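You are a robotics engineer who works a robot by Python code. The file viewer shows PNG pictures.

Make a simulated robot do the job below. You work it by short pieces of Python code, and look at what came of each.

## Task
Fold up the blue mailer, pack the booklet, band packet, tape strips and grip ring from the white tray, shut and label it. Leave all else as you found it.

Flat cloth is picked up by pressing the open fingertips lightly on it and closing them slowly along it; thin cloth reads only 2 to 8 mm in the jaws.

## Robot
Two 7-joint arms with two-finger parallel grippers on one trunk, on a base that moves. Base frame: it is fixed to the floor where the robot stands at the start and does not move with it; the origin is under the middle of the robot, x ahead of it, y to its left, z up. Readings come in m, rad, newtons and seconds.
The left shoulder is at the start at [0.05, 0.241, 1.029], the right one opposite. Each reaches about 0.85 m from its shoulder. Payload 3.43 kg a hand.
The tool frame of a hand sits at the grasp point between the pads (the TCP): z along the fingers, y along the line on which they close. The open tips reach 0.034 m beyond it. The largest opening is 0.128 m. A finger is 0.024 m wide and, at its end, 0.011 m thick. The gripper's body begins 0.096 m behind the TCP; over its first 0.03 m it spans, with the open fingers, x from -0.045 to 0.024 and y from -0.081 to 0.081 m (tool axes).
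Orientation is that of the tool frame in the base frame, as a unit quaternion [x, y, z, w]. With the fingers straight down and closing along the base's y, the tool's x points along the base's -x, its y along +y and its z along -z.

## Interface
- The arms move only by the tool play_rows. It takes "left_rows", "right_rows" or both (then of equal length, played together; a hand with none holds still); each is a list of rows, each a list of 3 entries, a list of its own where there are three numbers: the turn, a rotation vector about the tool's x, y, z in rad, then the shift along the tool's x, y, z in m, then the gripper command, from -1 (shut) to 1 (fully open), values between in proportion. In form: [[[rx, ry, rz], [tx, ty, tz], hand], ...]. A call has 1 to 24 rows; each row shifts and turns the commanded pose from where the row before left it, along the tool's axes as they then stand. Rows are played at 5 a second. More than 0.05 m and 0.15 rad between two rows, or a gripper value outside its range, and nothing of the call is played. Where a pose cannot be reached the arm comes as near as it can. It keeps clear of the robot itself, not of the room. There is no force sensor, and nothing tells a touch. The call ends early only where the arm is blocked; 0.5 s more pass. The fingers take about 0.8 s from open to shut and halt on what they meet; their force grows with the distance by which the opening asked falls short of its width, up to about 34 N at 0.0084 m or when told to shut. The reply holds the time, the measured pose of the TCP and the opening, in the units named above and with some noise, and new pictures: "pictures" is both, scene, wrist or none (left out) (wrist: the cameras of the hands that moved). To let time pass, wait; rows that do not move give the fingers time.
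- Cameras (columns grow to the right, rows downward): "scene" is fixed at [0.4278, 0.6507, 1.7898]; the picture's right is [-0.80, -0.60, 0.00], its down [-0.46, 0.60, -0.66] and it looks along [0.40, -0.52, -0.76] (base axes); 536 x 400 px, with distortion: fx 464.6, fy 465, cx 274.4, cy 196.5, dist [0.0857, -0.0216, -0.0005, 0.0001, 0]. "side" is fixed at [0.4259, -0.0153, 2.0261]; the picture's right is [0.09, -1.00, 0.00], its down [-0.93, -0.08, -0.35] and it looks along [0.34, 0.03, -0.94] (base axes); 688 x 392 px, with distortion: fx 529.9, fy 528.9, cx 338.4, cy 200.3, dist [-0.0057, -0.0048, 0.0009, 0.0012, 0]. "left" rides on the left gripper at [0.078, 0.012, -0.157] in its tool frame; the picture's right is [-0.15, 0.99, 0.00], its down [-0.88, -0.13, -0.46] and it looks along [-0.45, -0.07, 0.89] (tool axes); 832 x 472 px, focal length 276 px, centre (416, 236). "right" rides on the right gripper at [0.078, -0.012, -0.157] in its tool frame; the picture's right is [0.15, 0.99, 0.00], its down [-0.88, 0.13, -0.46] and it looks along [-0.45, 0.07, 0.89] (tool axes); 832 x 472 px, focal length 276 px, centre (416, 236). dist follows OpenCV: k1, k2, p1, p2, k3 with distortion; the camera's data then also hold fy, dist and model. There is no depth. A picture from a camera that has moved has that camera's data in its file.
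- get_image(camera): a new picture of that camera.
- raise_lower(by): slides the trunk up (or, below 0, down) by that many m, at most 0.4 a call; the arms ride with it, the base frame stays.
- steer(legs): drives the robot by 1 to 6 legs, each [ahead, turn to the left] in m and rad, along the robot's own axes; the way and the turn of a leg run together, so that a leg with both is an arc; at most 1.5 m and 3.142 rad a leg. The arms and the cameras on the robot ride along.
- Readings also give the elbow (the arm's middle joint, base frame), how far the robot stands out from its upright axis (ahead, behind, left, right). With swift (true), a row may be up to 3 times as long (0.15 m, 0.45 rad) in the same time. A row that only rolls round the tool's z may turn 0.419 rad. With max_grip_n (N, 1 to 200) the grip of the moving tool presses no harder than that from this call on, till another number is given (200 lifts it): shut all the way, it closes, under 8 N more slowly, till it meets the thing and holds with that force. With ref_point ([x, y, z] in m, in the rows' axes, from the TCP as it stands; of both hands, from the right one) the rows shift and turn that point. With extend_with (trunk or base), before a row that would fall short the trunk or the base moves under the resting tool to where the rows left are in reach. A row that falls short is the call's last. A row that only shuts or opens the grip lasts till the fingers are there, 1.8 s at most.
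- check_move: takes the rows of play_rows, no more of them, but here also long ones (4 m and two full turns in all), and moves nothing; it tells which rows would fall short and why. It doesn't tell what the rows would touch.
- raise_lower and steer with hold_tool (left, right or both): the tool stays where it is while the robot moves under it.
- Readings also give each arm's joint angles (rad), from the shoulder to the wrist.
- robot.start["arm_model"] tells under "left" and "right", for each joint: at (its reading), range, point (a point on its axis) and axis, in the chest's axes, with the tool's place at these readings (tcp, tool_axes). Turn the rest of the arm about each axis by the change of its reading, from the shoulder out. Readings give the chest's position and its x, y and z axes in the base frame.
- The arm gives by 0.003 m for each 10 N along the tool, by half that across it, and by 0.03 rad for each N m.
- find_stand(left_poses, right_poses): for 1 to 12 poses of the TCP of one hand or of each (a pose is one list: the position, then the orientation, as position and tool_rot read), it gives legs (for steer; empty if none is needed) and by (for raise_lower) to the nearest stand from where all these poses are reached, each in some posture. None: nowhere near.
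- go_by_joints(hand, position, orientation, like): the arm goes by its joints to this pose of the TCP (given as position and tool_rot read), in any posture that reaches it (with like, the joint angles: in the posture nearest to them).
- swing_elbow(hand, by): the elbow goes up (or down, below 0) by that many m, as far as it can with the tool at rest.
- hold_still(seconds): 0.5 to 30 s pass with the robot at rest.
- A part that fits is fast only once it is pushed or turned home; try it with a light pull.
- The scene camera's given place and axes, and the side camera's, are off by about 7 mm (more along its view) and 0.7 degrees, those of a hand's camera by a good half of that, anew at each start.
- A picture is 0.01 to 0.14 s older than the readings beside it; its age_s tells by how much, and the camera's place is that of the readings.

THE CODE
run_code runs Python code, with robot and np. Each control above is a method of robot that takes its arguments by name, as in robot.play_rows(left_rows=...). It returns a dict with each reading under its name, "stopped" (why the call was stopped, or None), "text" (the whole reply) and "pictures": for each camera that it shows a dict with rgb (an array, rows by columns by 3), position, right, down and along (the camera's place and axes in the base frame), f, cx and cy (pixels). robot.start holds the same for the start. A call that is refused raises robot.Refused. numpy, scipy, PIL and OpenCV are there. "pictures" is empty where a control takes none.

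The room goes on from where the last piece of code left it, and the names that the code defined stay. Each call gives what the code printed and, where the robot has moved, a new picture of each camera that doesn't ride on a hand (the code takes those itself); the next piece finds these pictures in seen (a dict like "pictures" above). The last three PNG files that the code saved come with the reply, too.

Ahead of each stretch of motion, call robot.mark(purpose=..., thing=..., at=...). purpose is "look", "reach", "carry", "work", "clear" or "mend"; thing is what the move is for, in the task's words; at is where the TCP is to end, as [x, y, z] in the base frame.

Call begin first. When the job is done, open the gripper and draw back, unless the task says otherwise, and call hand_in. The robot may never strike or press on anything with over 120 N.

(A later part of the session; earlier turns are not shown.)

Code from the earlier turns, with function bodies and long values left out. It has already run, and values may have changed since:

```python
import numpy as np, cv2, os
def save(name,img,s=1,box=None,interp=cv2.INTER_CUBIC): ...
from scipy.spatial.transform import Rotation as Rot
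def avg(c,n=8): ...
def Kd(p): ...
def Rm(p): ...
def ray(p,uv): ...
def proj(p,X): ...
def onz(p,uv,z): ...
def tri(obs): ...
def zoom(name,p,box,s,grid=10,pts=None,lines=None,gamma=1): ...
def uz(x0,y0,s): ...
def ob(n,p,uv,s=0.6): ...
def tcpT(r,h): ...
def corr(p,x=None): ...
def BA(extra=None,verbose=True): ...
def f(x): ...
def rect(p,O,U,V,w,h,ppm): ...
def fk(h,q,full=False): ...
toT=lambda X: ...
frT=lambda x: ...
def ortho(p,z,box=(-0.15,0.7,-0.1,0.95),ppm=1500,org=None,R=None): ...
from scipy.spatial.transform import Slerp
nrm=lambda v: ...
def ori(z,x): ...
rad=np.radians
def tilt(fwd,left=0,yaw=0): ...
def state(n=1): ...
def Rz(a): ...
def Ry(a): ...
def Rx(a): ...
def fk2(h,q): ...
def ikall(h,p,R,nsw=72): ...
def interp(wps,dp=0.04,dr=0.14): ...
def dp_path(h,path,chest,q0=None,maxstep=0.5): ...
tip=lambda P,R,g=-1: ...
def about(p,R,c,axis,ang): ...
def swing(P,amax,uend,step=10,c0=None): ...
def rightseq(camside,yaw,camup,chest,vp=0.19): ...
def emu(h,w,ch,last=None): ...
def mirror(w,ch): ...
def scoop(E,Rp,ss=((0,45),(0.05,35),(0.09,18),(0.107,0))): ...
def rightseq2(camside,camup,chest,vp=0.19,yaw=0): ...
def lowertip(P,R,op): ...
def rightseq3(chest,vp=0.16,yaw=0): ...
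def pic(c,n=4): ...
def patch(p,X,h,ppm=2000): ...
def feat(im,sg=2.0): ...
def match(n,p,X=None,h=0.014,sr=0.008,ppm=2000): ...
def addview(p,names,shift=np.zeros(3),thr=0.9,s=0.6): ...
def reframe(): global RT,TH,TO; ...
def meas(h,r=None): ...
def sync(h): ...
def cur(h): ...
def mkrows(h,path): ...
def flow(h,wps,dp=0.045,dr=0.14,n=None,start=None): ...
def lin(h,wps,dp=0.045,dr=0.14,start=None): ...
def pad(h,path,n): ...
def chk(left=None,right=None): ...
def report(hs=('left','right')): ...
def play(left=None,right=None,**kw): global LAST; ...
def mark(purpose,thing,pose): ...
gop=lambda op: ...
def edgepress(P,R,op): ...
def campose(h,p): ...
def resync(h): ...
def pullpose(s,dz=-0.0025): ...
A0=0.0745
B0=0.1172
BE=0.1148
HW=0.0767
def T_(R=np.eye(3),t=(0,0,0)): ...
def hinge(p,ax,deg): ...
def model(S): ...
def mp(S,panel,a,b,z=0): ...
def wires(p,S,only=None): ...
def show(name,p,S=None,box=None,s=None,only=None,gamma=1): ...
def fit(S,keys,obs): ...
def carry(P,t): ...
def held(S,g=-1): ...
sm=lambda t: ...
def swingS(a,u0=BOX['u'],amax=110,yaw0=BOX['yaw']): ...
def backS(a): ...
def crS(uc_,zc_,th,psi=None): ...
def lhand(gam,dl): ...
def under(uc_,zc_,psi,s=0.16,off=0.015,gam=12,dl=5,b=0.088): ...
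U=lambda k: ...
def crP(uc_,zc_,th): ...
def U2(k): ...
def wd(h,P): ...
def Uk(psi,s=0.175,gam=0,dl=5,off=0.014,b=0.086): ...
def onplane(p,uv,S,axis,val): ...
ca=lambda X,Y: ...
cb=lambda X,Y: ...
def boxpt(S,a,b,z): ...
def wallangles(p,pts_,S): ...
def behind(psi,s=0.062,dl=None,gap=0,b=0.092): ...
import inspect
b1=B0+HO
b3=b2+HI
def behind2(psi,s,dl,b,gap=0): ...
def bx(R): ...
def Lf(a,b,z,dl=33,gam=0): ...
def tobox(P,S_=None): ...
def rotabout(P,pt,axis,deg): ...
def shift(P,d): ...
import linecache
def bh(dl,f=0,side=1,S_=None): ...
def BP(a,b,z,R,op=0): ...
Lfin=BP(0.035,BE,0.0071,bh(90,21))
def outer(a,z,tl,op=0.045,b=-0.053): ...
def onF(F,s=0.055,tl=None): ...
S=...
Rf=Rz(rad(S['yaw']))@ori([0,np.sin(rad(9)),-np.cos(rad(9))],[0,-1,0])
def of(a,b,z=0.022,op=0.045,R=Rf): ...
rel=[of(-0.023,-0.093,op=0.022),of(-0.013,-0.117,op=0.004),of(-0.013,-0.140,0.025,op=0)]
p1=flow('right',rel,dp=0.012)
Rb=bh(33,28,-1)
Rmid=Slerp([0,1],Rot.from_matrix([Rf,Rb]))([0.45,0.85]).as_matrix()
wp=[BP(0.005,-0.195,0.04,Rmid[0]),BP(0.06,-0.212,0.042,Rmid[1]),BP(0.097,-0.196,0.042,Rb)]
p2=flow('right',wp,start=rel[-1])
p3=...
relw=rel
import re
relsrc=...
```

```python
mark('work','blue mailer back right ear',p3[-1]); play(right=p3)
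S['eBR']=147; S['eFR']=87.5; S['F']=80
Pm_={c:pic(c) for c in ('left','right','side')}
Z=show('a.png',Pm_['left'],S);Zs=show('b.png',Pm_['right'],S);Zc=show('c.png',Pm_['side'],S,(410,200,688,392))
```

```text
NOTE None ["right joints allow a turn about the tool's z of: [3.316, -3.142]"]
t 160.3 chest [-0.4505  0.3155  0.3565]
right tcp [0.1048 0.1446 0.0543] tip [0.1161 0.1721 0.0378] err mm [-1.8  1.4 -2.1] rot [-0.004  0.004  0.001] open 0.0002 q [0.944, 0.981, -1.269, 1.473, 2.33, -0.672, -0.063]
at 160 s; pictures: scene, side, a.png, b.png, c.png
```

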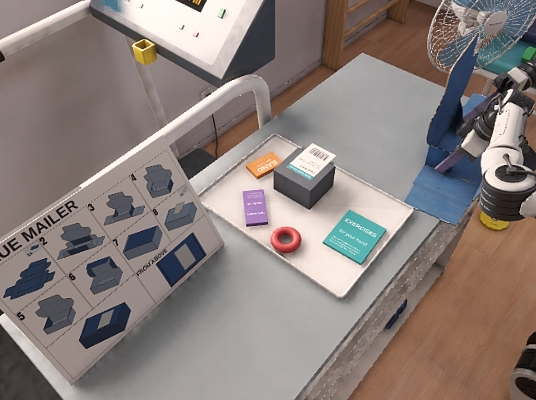

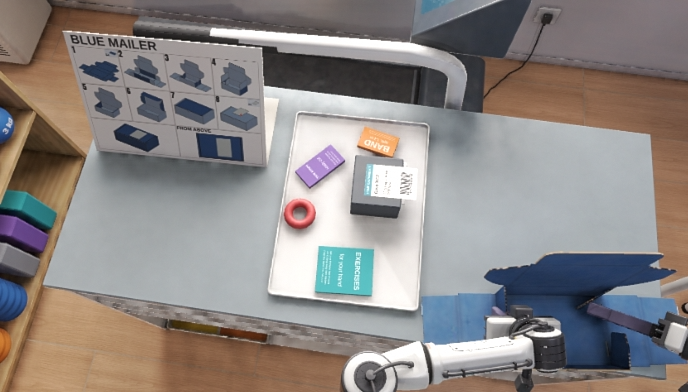

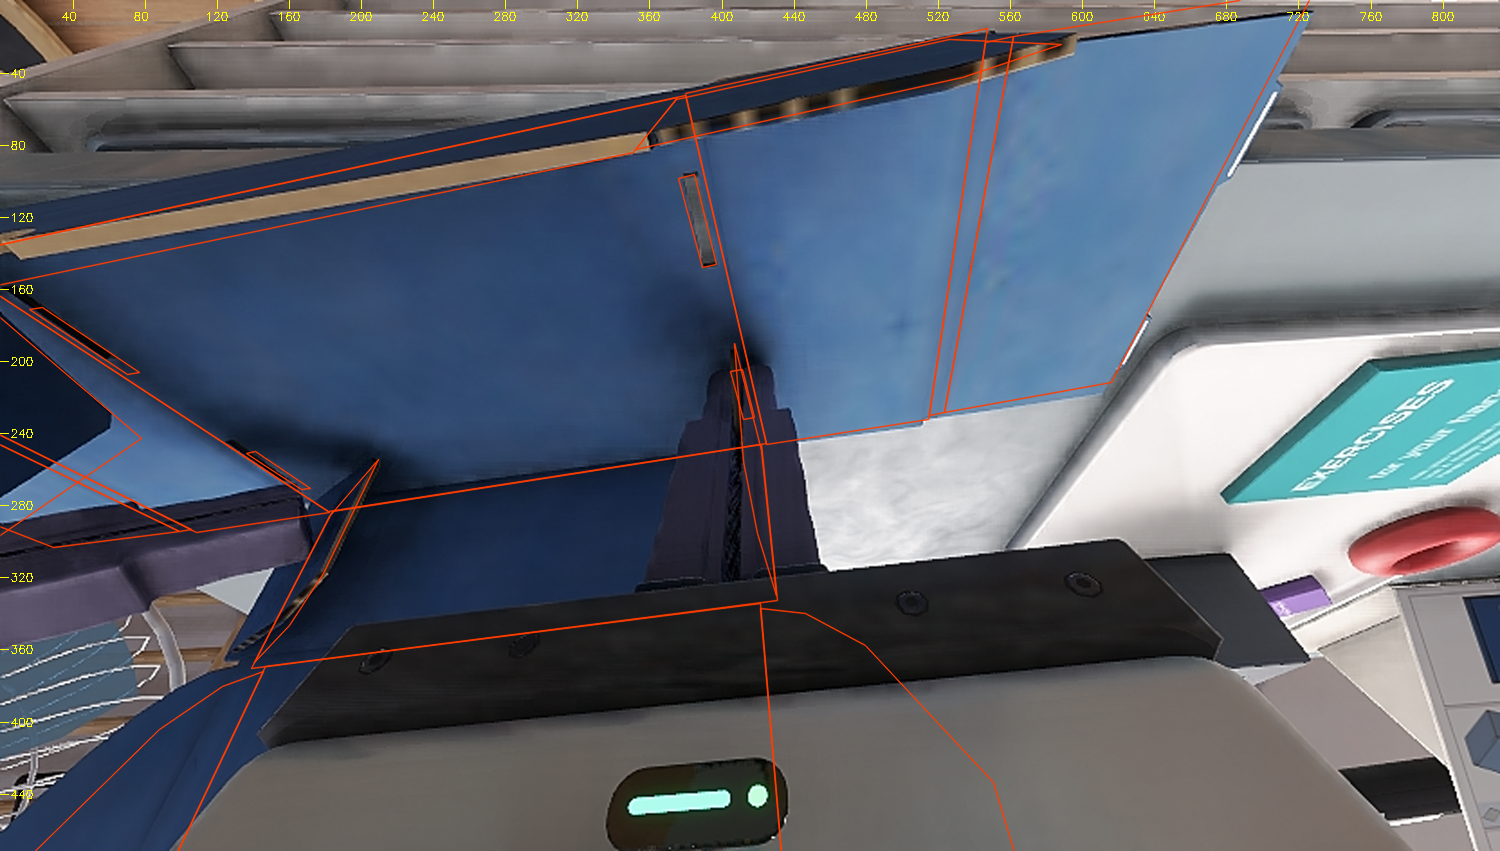

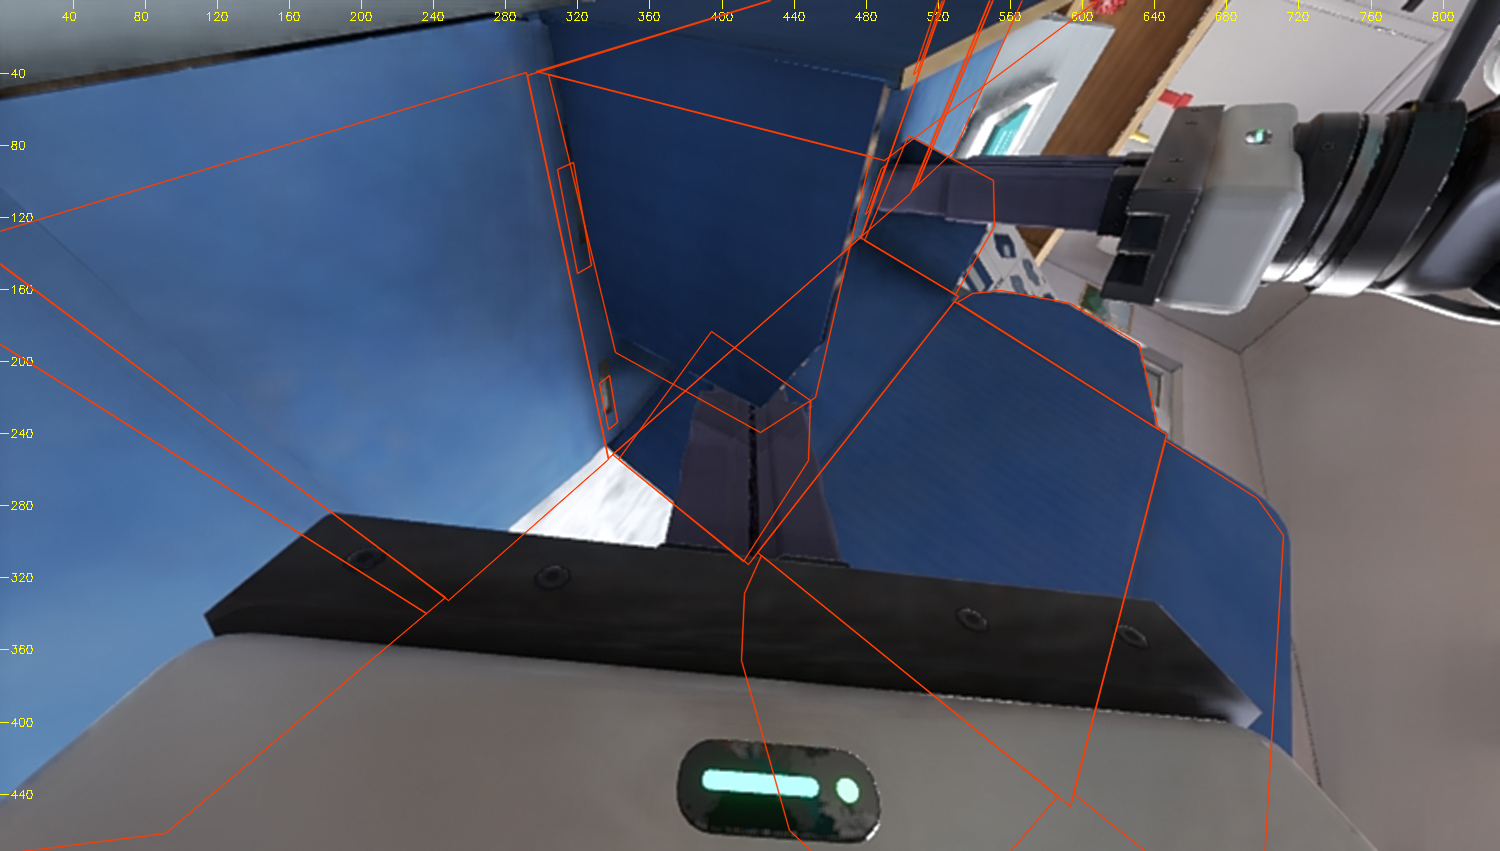

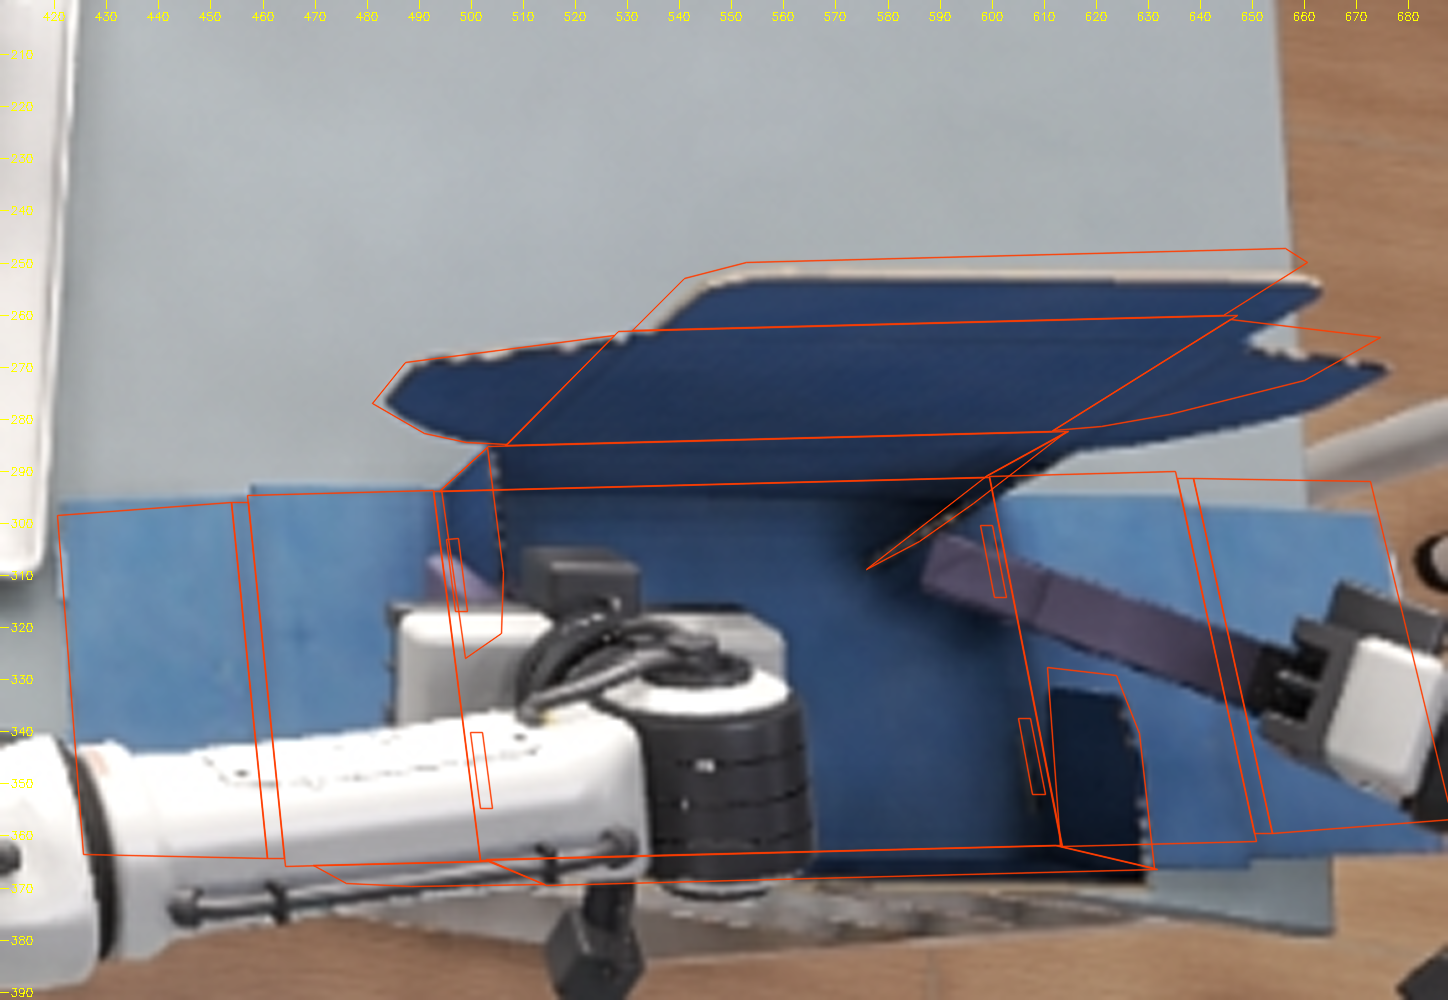

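```python
pR=Pm_['right'];pL=Pm_['left'];pS=Pm_['side']
S=fit(S,['u','v','yaw','eBR','eFR','F'],[(pL,Z(1105,392),'iL',.0685,b3),(pL,Z(923,424),'oL',.075,b1),(pL,Z(700,219),'base',-.0395,.112),(pL,Z(1310,10),'iL',-.0685,b3),(pL,Z(647,141),'F',-A0-HW,BE),
   (pS,Zc(1372,517),'iR',.0685,-b3),(pS,Zc(1249,868),'oR',-.075,-b1),(pR,Zs(606,447),'base',A0,-B0),(pR,Zs(760,408),'eFR',-.1335,-.1842),(pL,Z(326,578),'eBR',.1335,-.1842),(pL,Z(110,428),'eFR',-.0812,-.1846),(pR,Zs(890,86),'F',-A0-HW,-BE)])
robot.hold_still(seconds=18)
HO=0.0778;SP=0.0075;HI=0.0734;b1=B0+HO;b2=b1+SP;b3=b2+HI
def Y(side,a,y,z): return boxpt(S,a,side*(B0+y),z)
def Yv(side,y,z): return Rz(rad(S['yaw']))@[0,side*y,z]
def push(side,a,P,n,R,op=0,lead=True):
    "leading fingertip (inner/upper one) touches the surface point P=(y,z) with outward normal n"
    n3=Yv(side,*n); yl=R[:,1]*(1 if R[:,1]@Yv(side,-1,1)>0 else -1)
    sup=0.012*abs(R[:,0]@n3)+0.0055*abs(yl@n3)
    c=Y(side,a,*P)+n3*(sup+0.0012)
    return tip(c-yl*(op/2+0.0055),R,gop(op))
def raiseP(side,a,phi,dl,f,r=0.135):
    p=rad(phi); return push(side,a,(r*np.cos(p),0.0013+r*np.sin(p)),(np.sin(p),-np.cos(p)),bh(dl,f,side))
Rr1=bh(10,40,-1)
wp=[BP(0.025,-0.09,0.04,Rb),BP(0.021,-0.125,0.041,Rb)]
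p1=flow('right',wp,dp=0.012)
wq=[BP(0.0,-0.215,0.04,bh(26,33,-1)),BP(-0.035,-0.295,0.018,bh(14,38,-1)),BP(-0.045,-0.300,-0.015,Rr1),BP(-0.038,-0.280,-0.027,Rr1),BP(-0.03,-0.257,-0.026,Rr1)]
p2=flow('right',wq,start=wp[-1])
print(wq[-1][0]+0.034*Rr1[:,2])
up=[raiseP(-1,-0.03,ph,dl,f) for ph,dl,f in ((12,10,39),(30,16,35),(50,27,30),(70,40,24),(89,54,18))]
p3=flow('right',up,dp=0.025,start=wq[-1])
print([round(float(wd('right',p)),3) for p in p2+p3]); chk(right=p1+p2+p3)
```

```text
{'u': 0.0665, 'v': 0.2343, 'yaw': 8.0804, 'eBR': 153.3053, 'eFR': 87.5134, 'F': 79.9961} res [ 2.1  1.1  0.9  1.5  1.8  2.2  1.7  3.2  5.4  0.6  1.3 12.2]
[ 0.0729 -0.0244 -0.026 ]
[0.496, 0.509, 0.529, 0.553, 0.577, 0.593, 0.577, 0.563, 0.549, 0.533, 0.516, 0.496, 0.476, 0.458, 0.441, 0.425, 0.414]
check(23 rows): every row is in reach
at 178 s; pictures: scene, side
```

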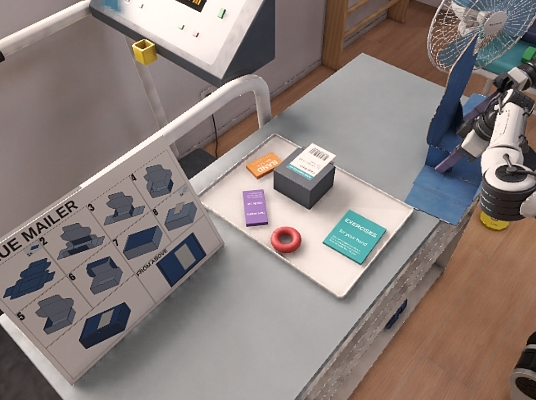

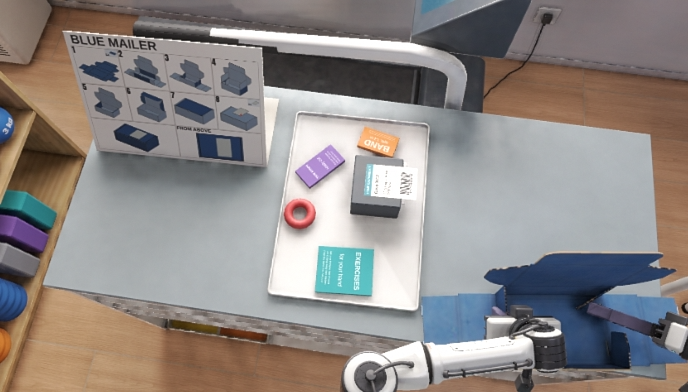

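```python
Lh=shift(Lfin,[0,0,-0.0055])
mark('clear','blue mailer back right ear',wp[-1]); play(right=p1,left=[Lh])
mark('reach','blue mailer right side wall',wq[-1]); play(right=p2)
S['eBR']=93
Pm_={c:pic(c) for c in ('left','right','side')}
Z=show('a.png',Pm_['left'],S);Zs=show('b.png',Pm_['right'],S);Zc=show('c.png',Pm_['side'],S,(410,200,688,392))
```

```text
NOTE None ["left joints allow a turn about the tool's z of: [4.712, -2.443]", "right joints allow a turn about the tool's z of: [3.316, -2.967]"]
t 180.1 chest [-0.4506  0.3153  0.3562]
left tcp [0.0731 0.3517 0.0395] tip [0.0854 0.3535 0.0078] err mm [ 1.3 -1.1  6.2] rot [ 0.002 -0.006  0.002] open 0.0022 q [1.328, 0.257, -1.578, 1.566, 0.965, -1.459, 1.473]
right tcp [0.0932 0.0865 0.0551] tip [0.1045 0.114  0.0386] err mm [-0.3  0.5 -2.3] rot [-0.003  0.004  0.001] open 0.0002 q [0.895, 1.084, -1.218, 1.44, 2.44, -0.78, -0.197]
NOTE None ["right joints allow a turn about the tool's z of: [3.665, -2.618]"]
t 181.9 chest [-0.4505  0.316   0.3569]
right tcp [ 0.0572 -0.0522 -0.022 ] tip [ 0.0752 -0.0237 -0.0267] err mm [ 2.3  0.6 -0.5] rot [-0.001  0.006  0.003] open 0.0002 q [0.276, 0.78, -0.272, 0.803, 2.445, -1.344, -0.518]
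at 182 s; pictures: scene, side, a.png, b.png, c.png
```

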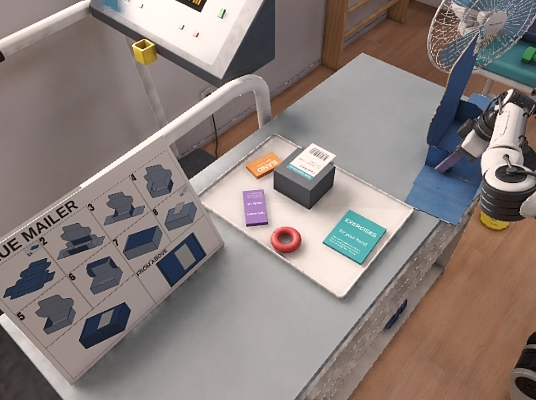

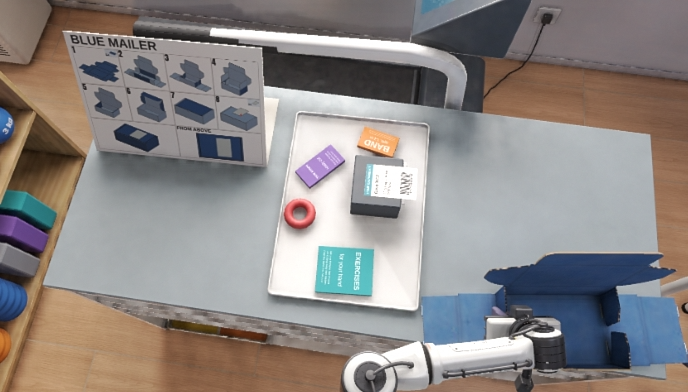

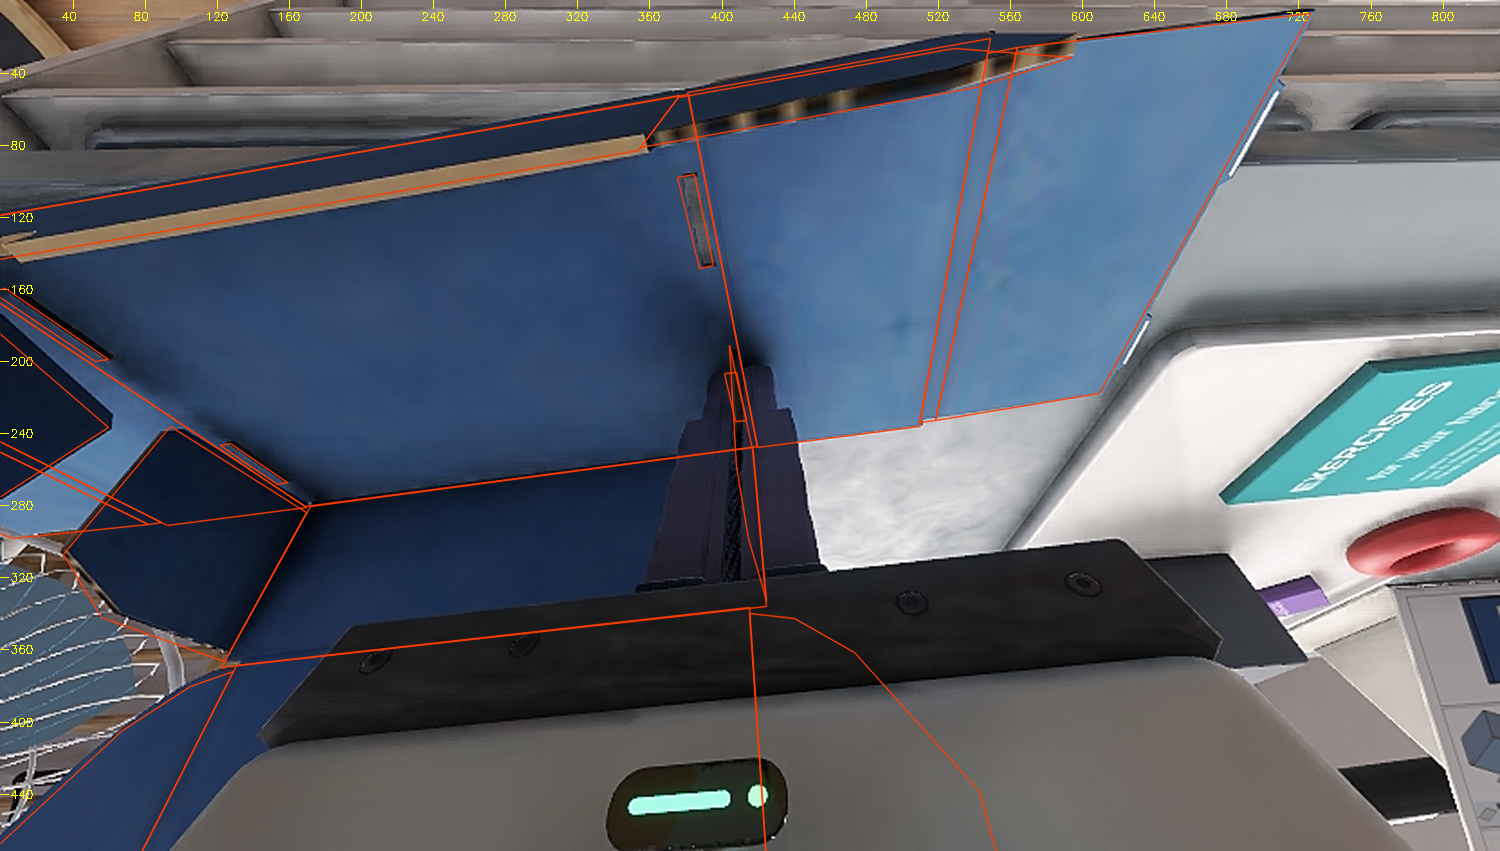

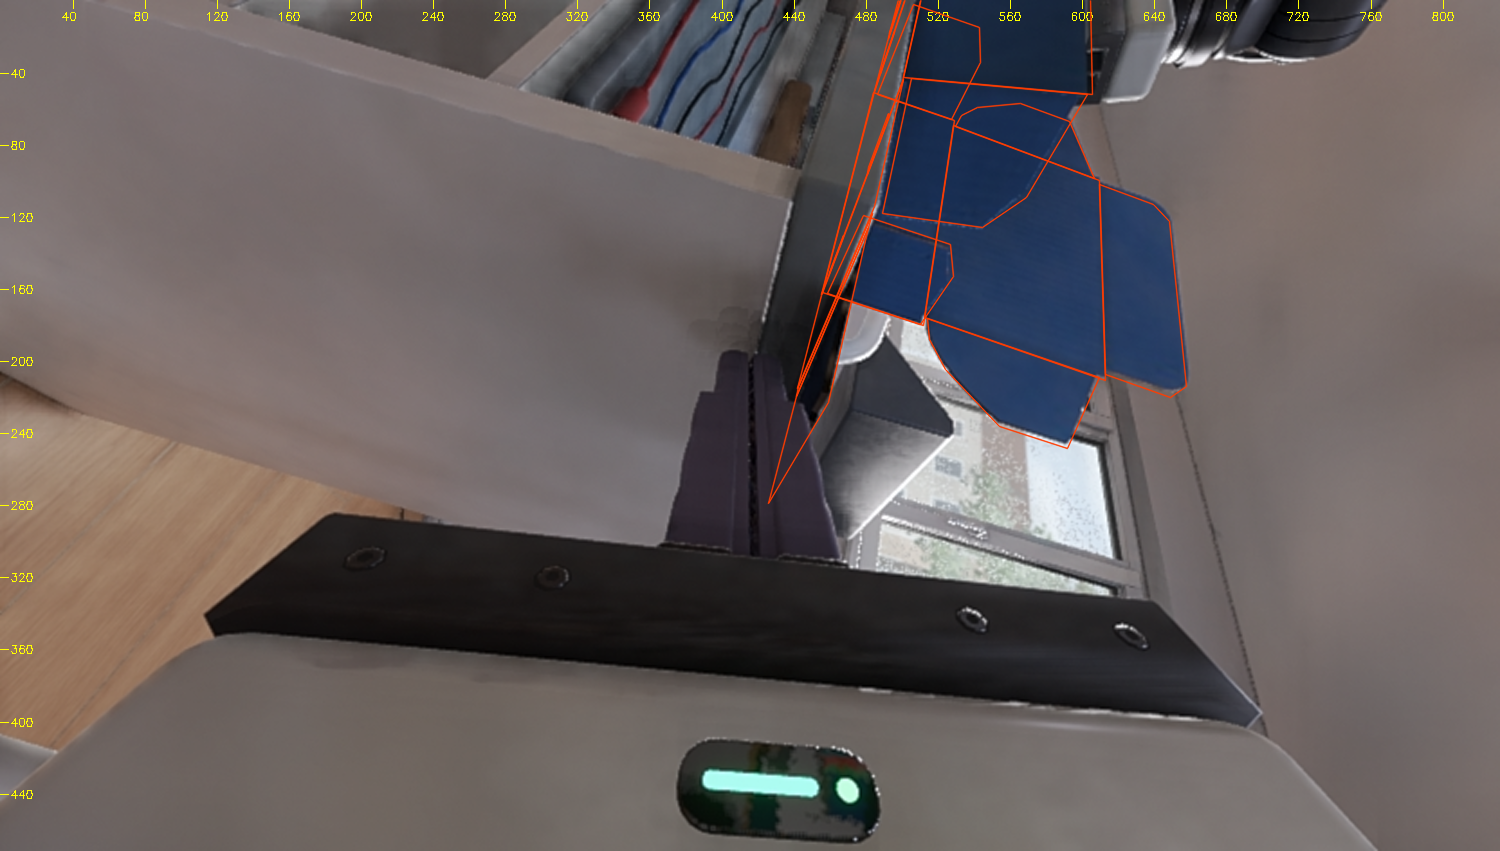

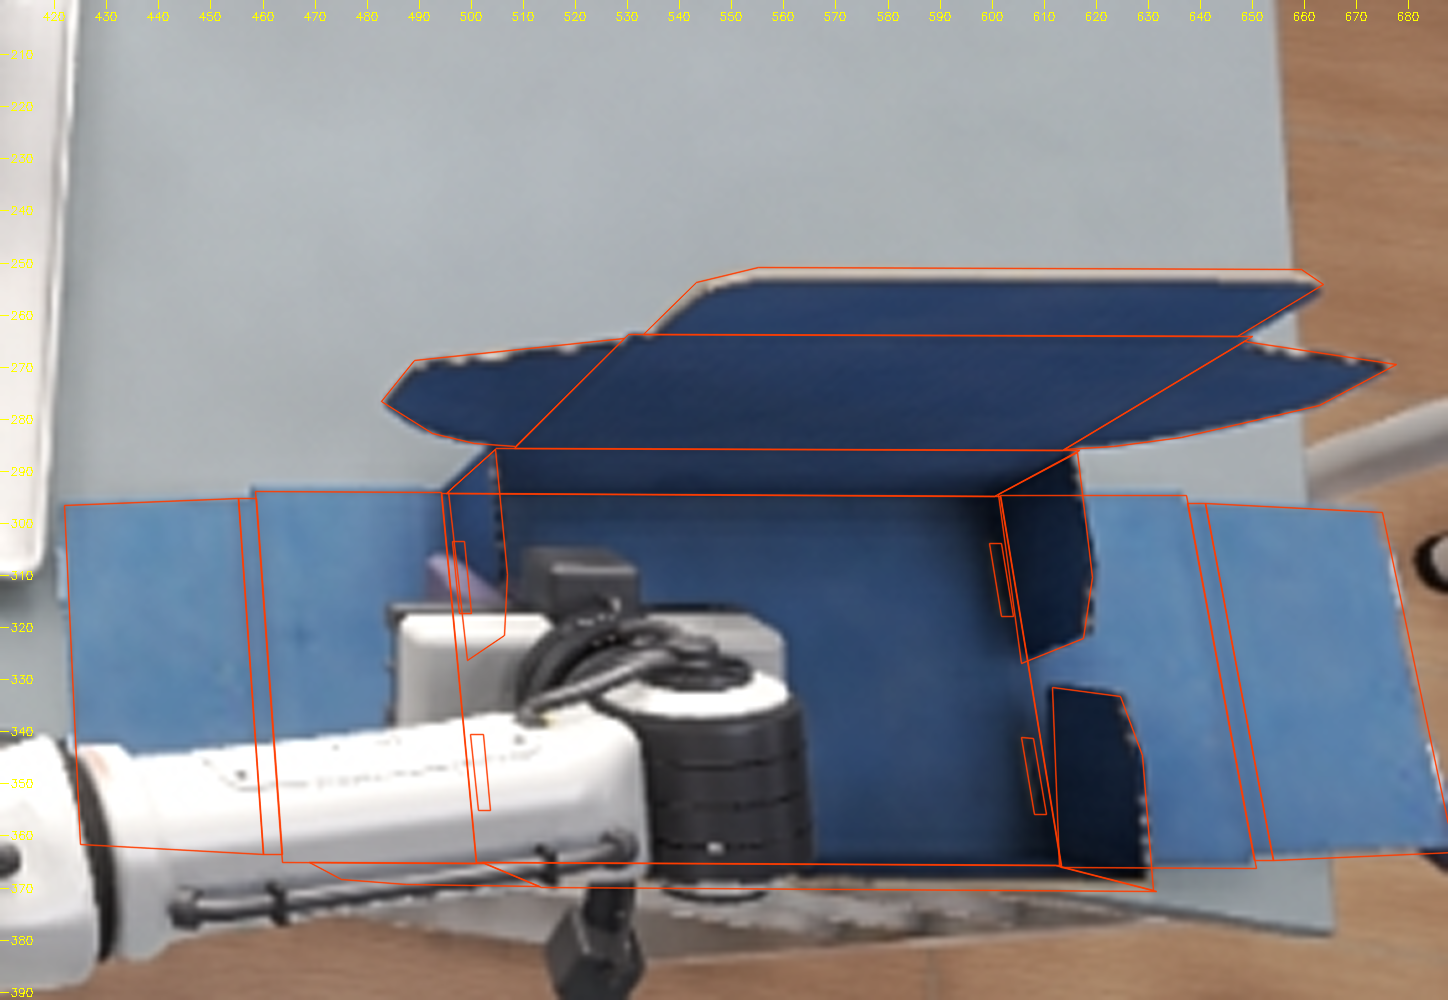

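```python
mark('work','blue mailer right side wall',up[-1]); play(right=p3)
S['oR']=89
Pm_={c:pic(c) for c in ('left','right','side')}
Z=show('a.png',Pm_['left'],S);Zs=show('b.png',Pm_['right'],S);Zc=show('c.png',Pm_['side'],S,(410,200,688,392))
```

```text
NOTE None ["right joints allow a turn about the tool's z of: [2.443, -3.491]"]
t 184.3 chest [-0.4504  0.3159  0.3566]
right tcp [0.0469 0.0788 0.1574] tip [0.0544 0.099  0.1311] err mm [-0.7 -0.5 -1.7] rot [-0.005  0.007  0.002] open 0.0 q [0.801, 1.073, -0.621, 1.785, 1.709, -1.328, 0.496]
at 184 s; pictures: scene, side, a.png, b.png, c.png
```

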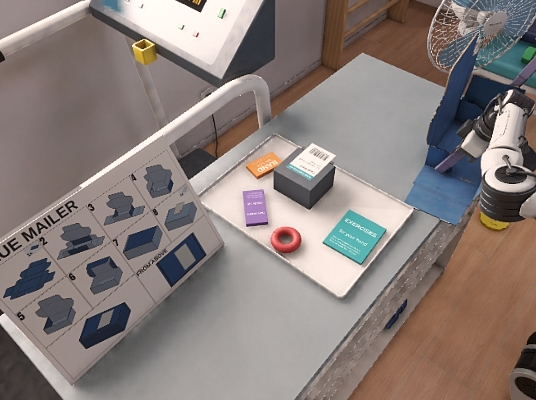

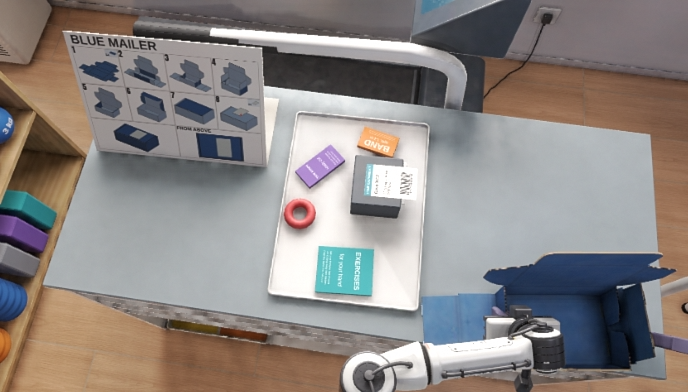

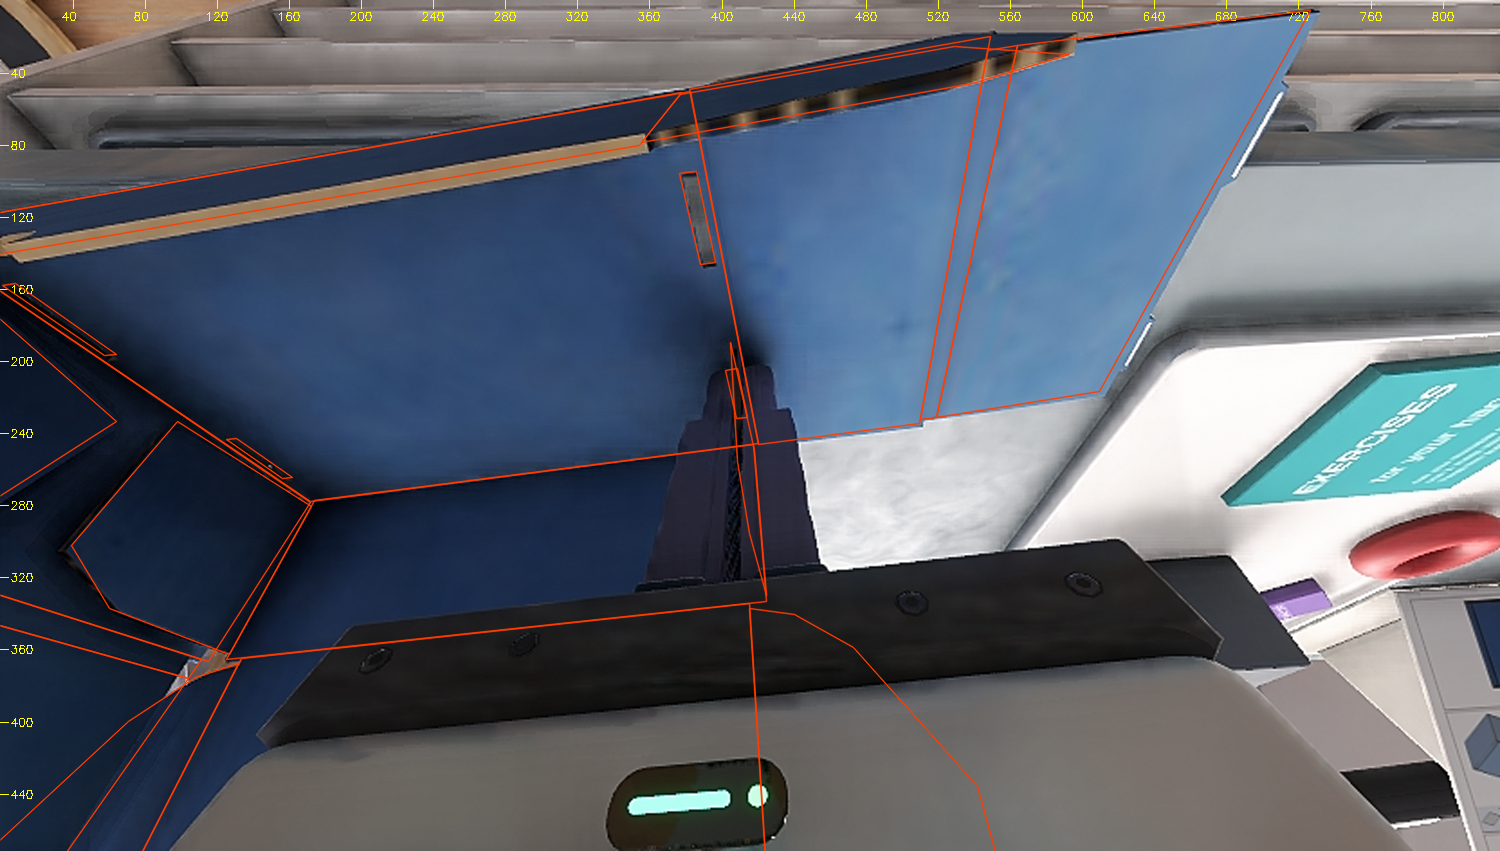

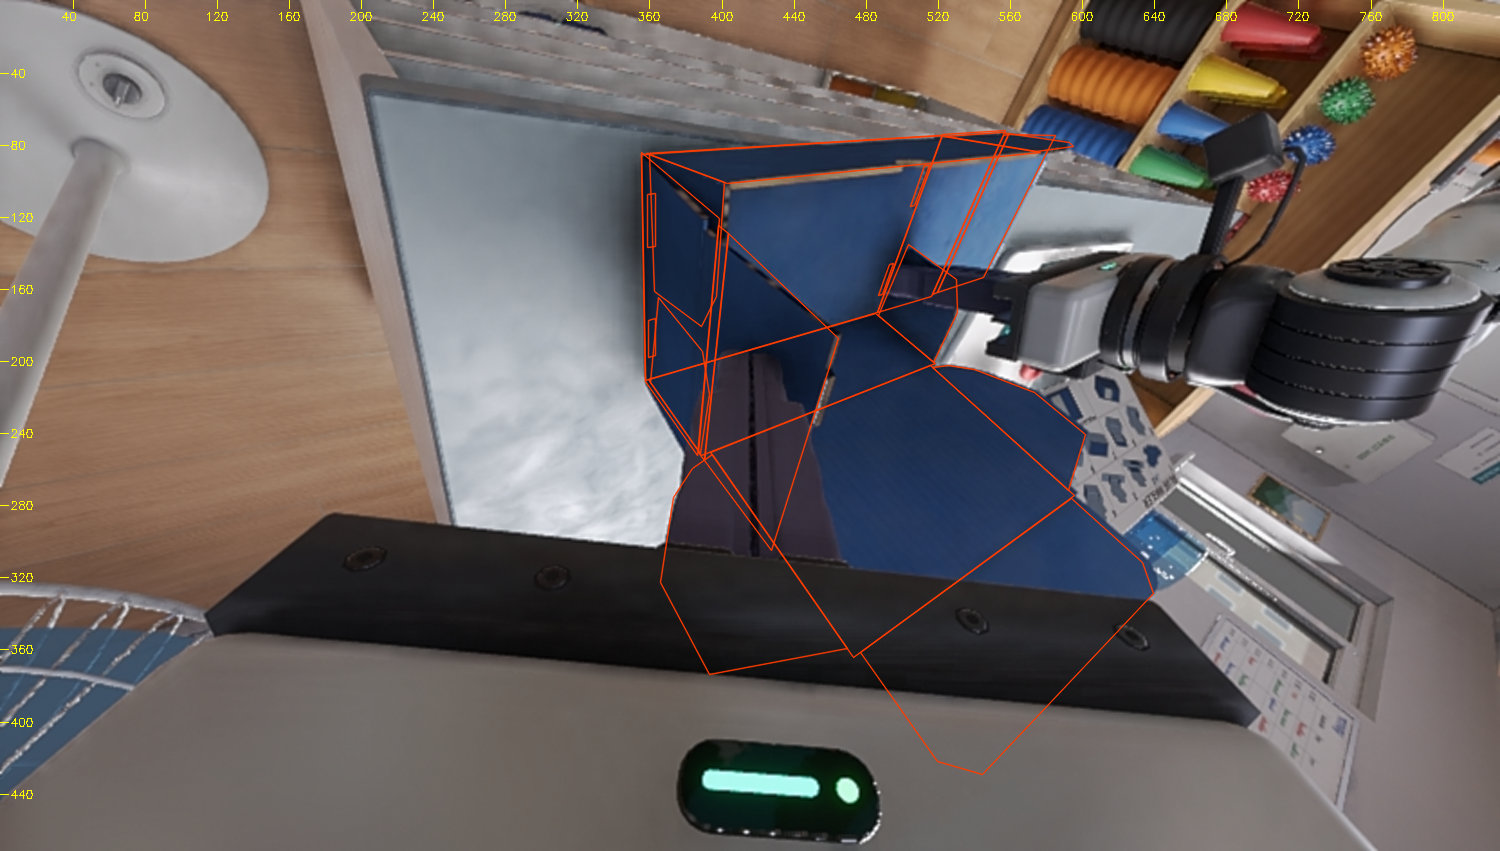

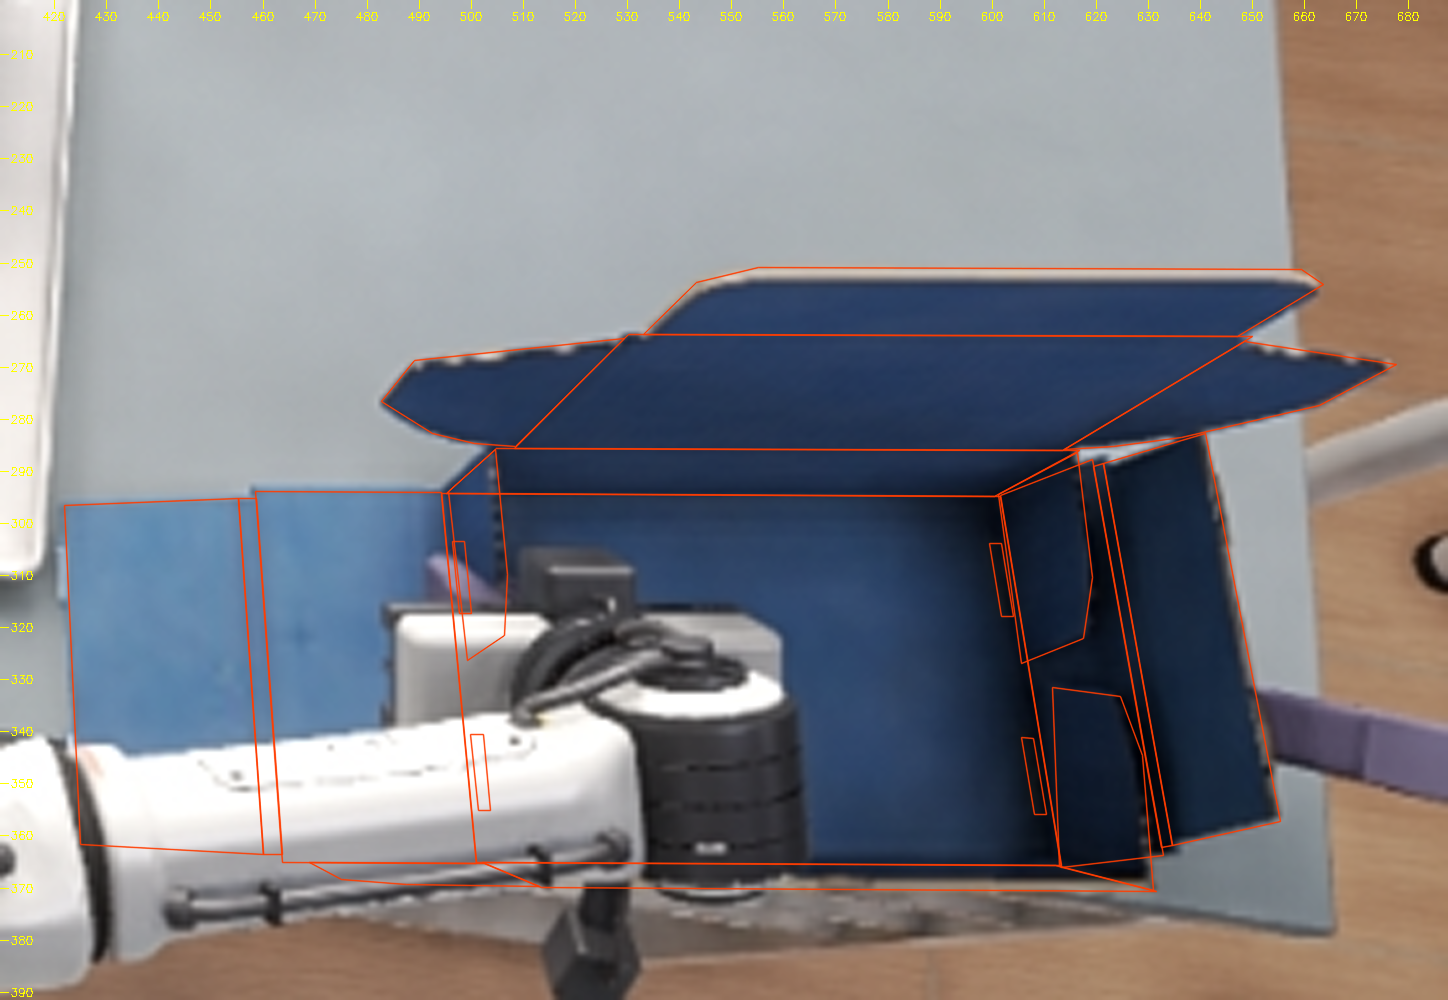

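```python
def foldP(side,a,io,dl,f,s=0.05,yo=None,op=0,sg=None,dz=0,dy=0):
    sg=rad(io/2 if sg is None else sg); i=rad(io)
    P=np.array([-SP*np.sin(sg)-s*np.sin(i)+dy,0.0013+HO+SP*np.cos(sg)+s*np.cos(i)+dz]); n=(np.cos(i),np.sin(i)); R=bh(dl,f,side)
    if yo is not None:
        p0=push(side,a,P,n,R,0); t=tobox(p0[0]+0.034*R[:,2]); op=max(yo-(side*t[1]-B0),0)
    return push(side,a,P,n,R,op)
aF=-0.025
fw=[foldP(-1,-0.029,20,66,15),foldP(-1,-0.027,42,78,12,op=0.012),foldP(-1,aF,65,87,9,op=0.04),foldP(-1,aF,88,90,8,yo=0.012)]
p4=flow('right',fw,dp=0.016)
nxt=[foldP(-1,aF,110,90,8,yo=0.008),foldP(-1,aF,135,91,8,yo=0.003),foldP(-1,aF,160,93,8,yo=0.003),foldP(-1,aF,178,95,8,yo=0.003)]
print([round((p[2]+1)*0.064,4) for p in fw+nxt],len(p4))
if chk(right=p4+nxt):
    mark('work','blue mailer right inner wall',fw[-1]); play(right=p4)
    S.update(oR=90,sR=44,iR=44)
    Pm_={c:pic(c) for c in ('left','right','side')}
    Z=show('a.png',Pm_['left'],S,gamma=0.7);Zs=show('b.png',Pm_['right'],S,gamma=0.7);Zc=show('c.png',Pm_['side'],S,(410,200,688,392),gamma=0.7)
```

```text
[0.0, 0.012, 0.04, np.float64(0.0616), np.float64(0.0572), np.float64(0.0442), np.float64(0.0285), np.float64(0.0136)] 6
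check(10 rows): every row is in reach
NOTE None ["right joints allow a turn about the tool's z of: [2.269, -3.84]"]
t 186.0 chest [-0.4507  0.3162  0.3567]
right tcp [0.0514 0.1336 0.1227] tip [0.0561 0.1344 0.089 ] err mm [ 0.5  0.9 -0.3] rot [ 0.004 -0.     0.004] open 0.0612 q [1.166, 0.67, -1.03, 1.761, 1.201, -1.796, 0.808]
at 186 s; pictures: scene, side, a.png, b.png, c.png
```

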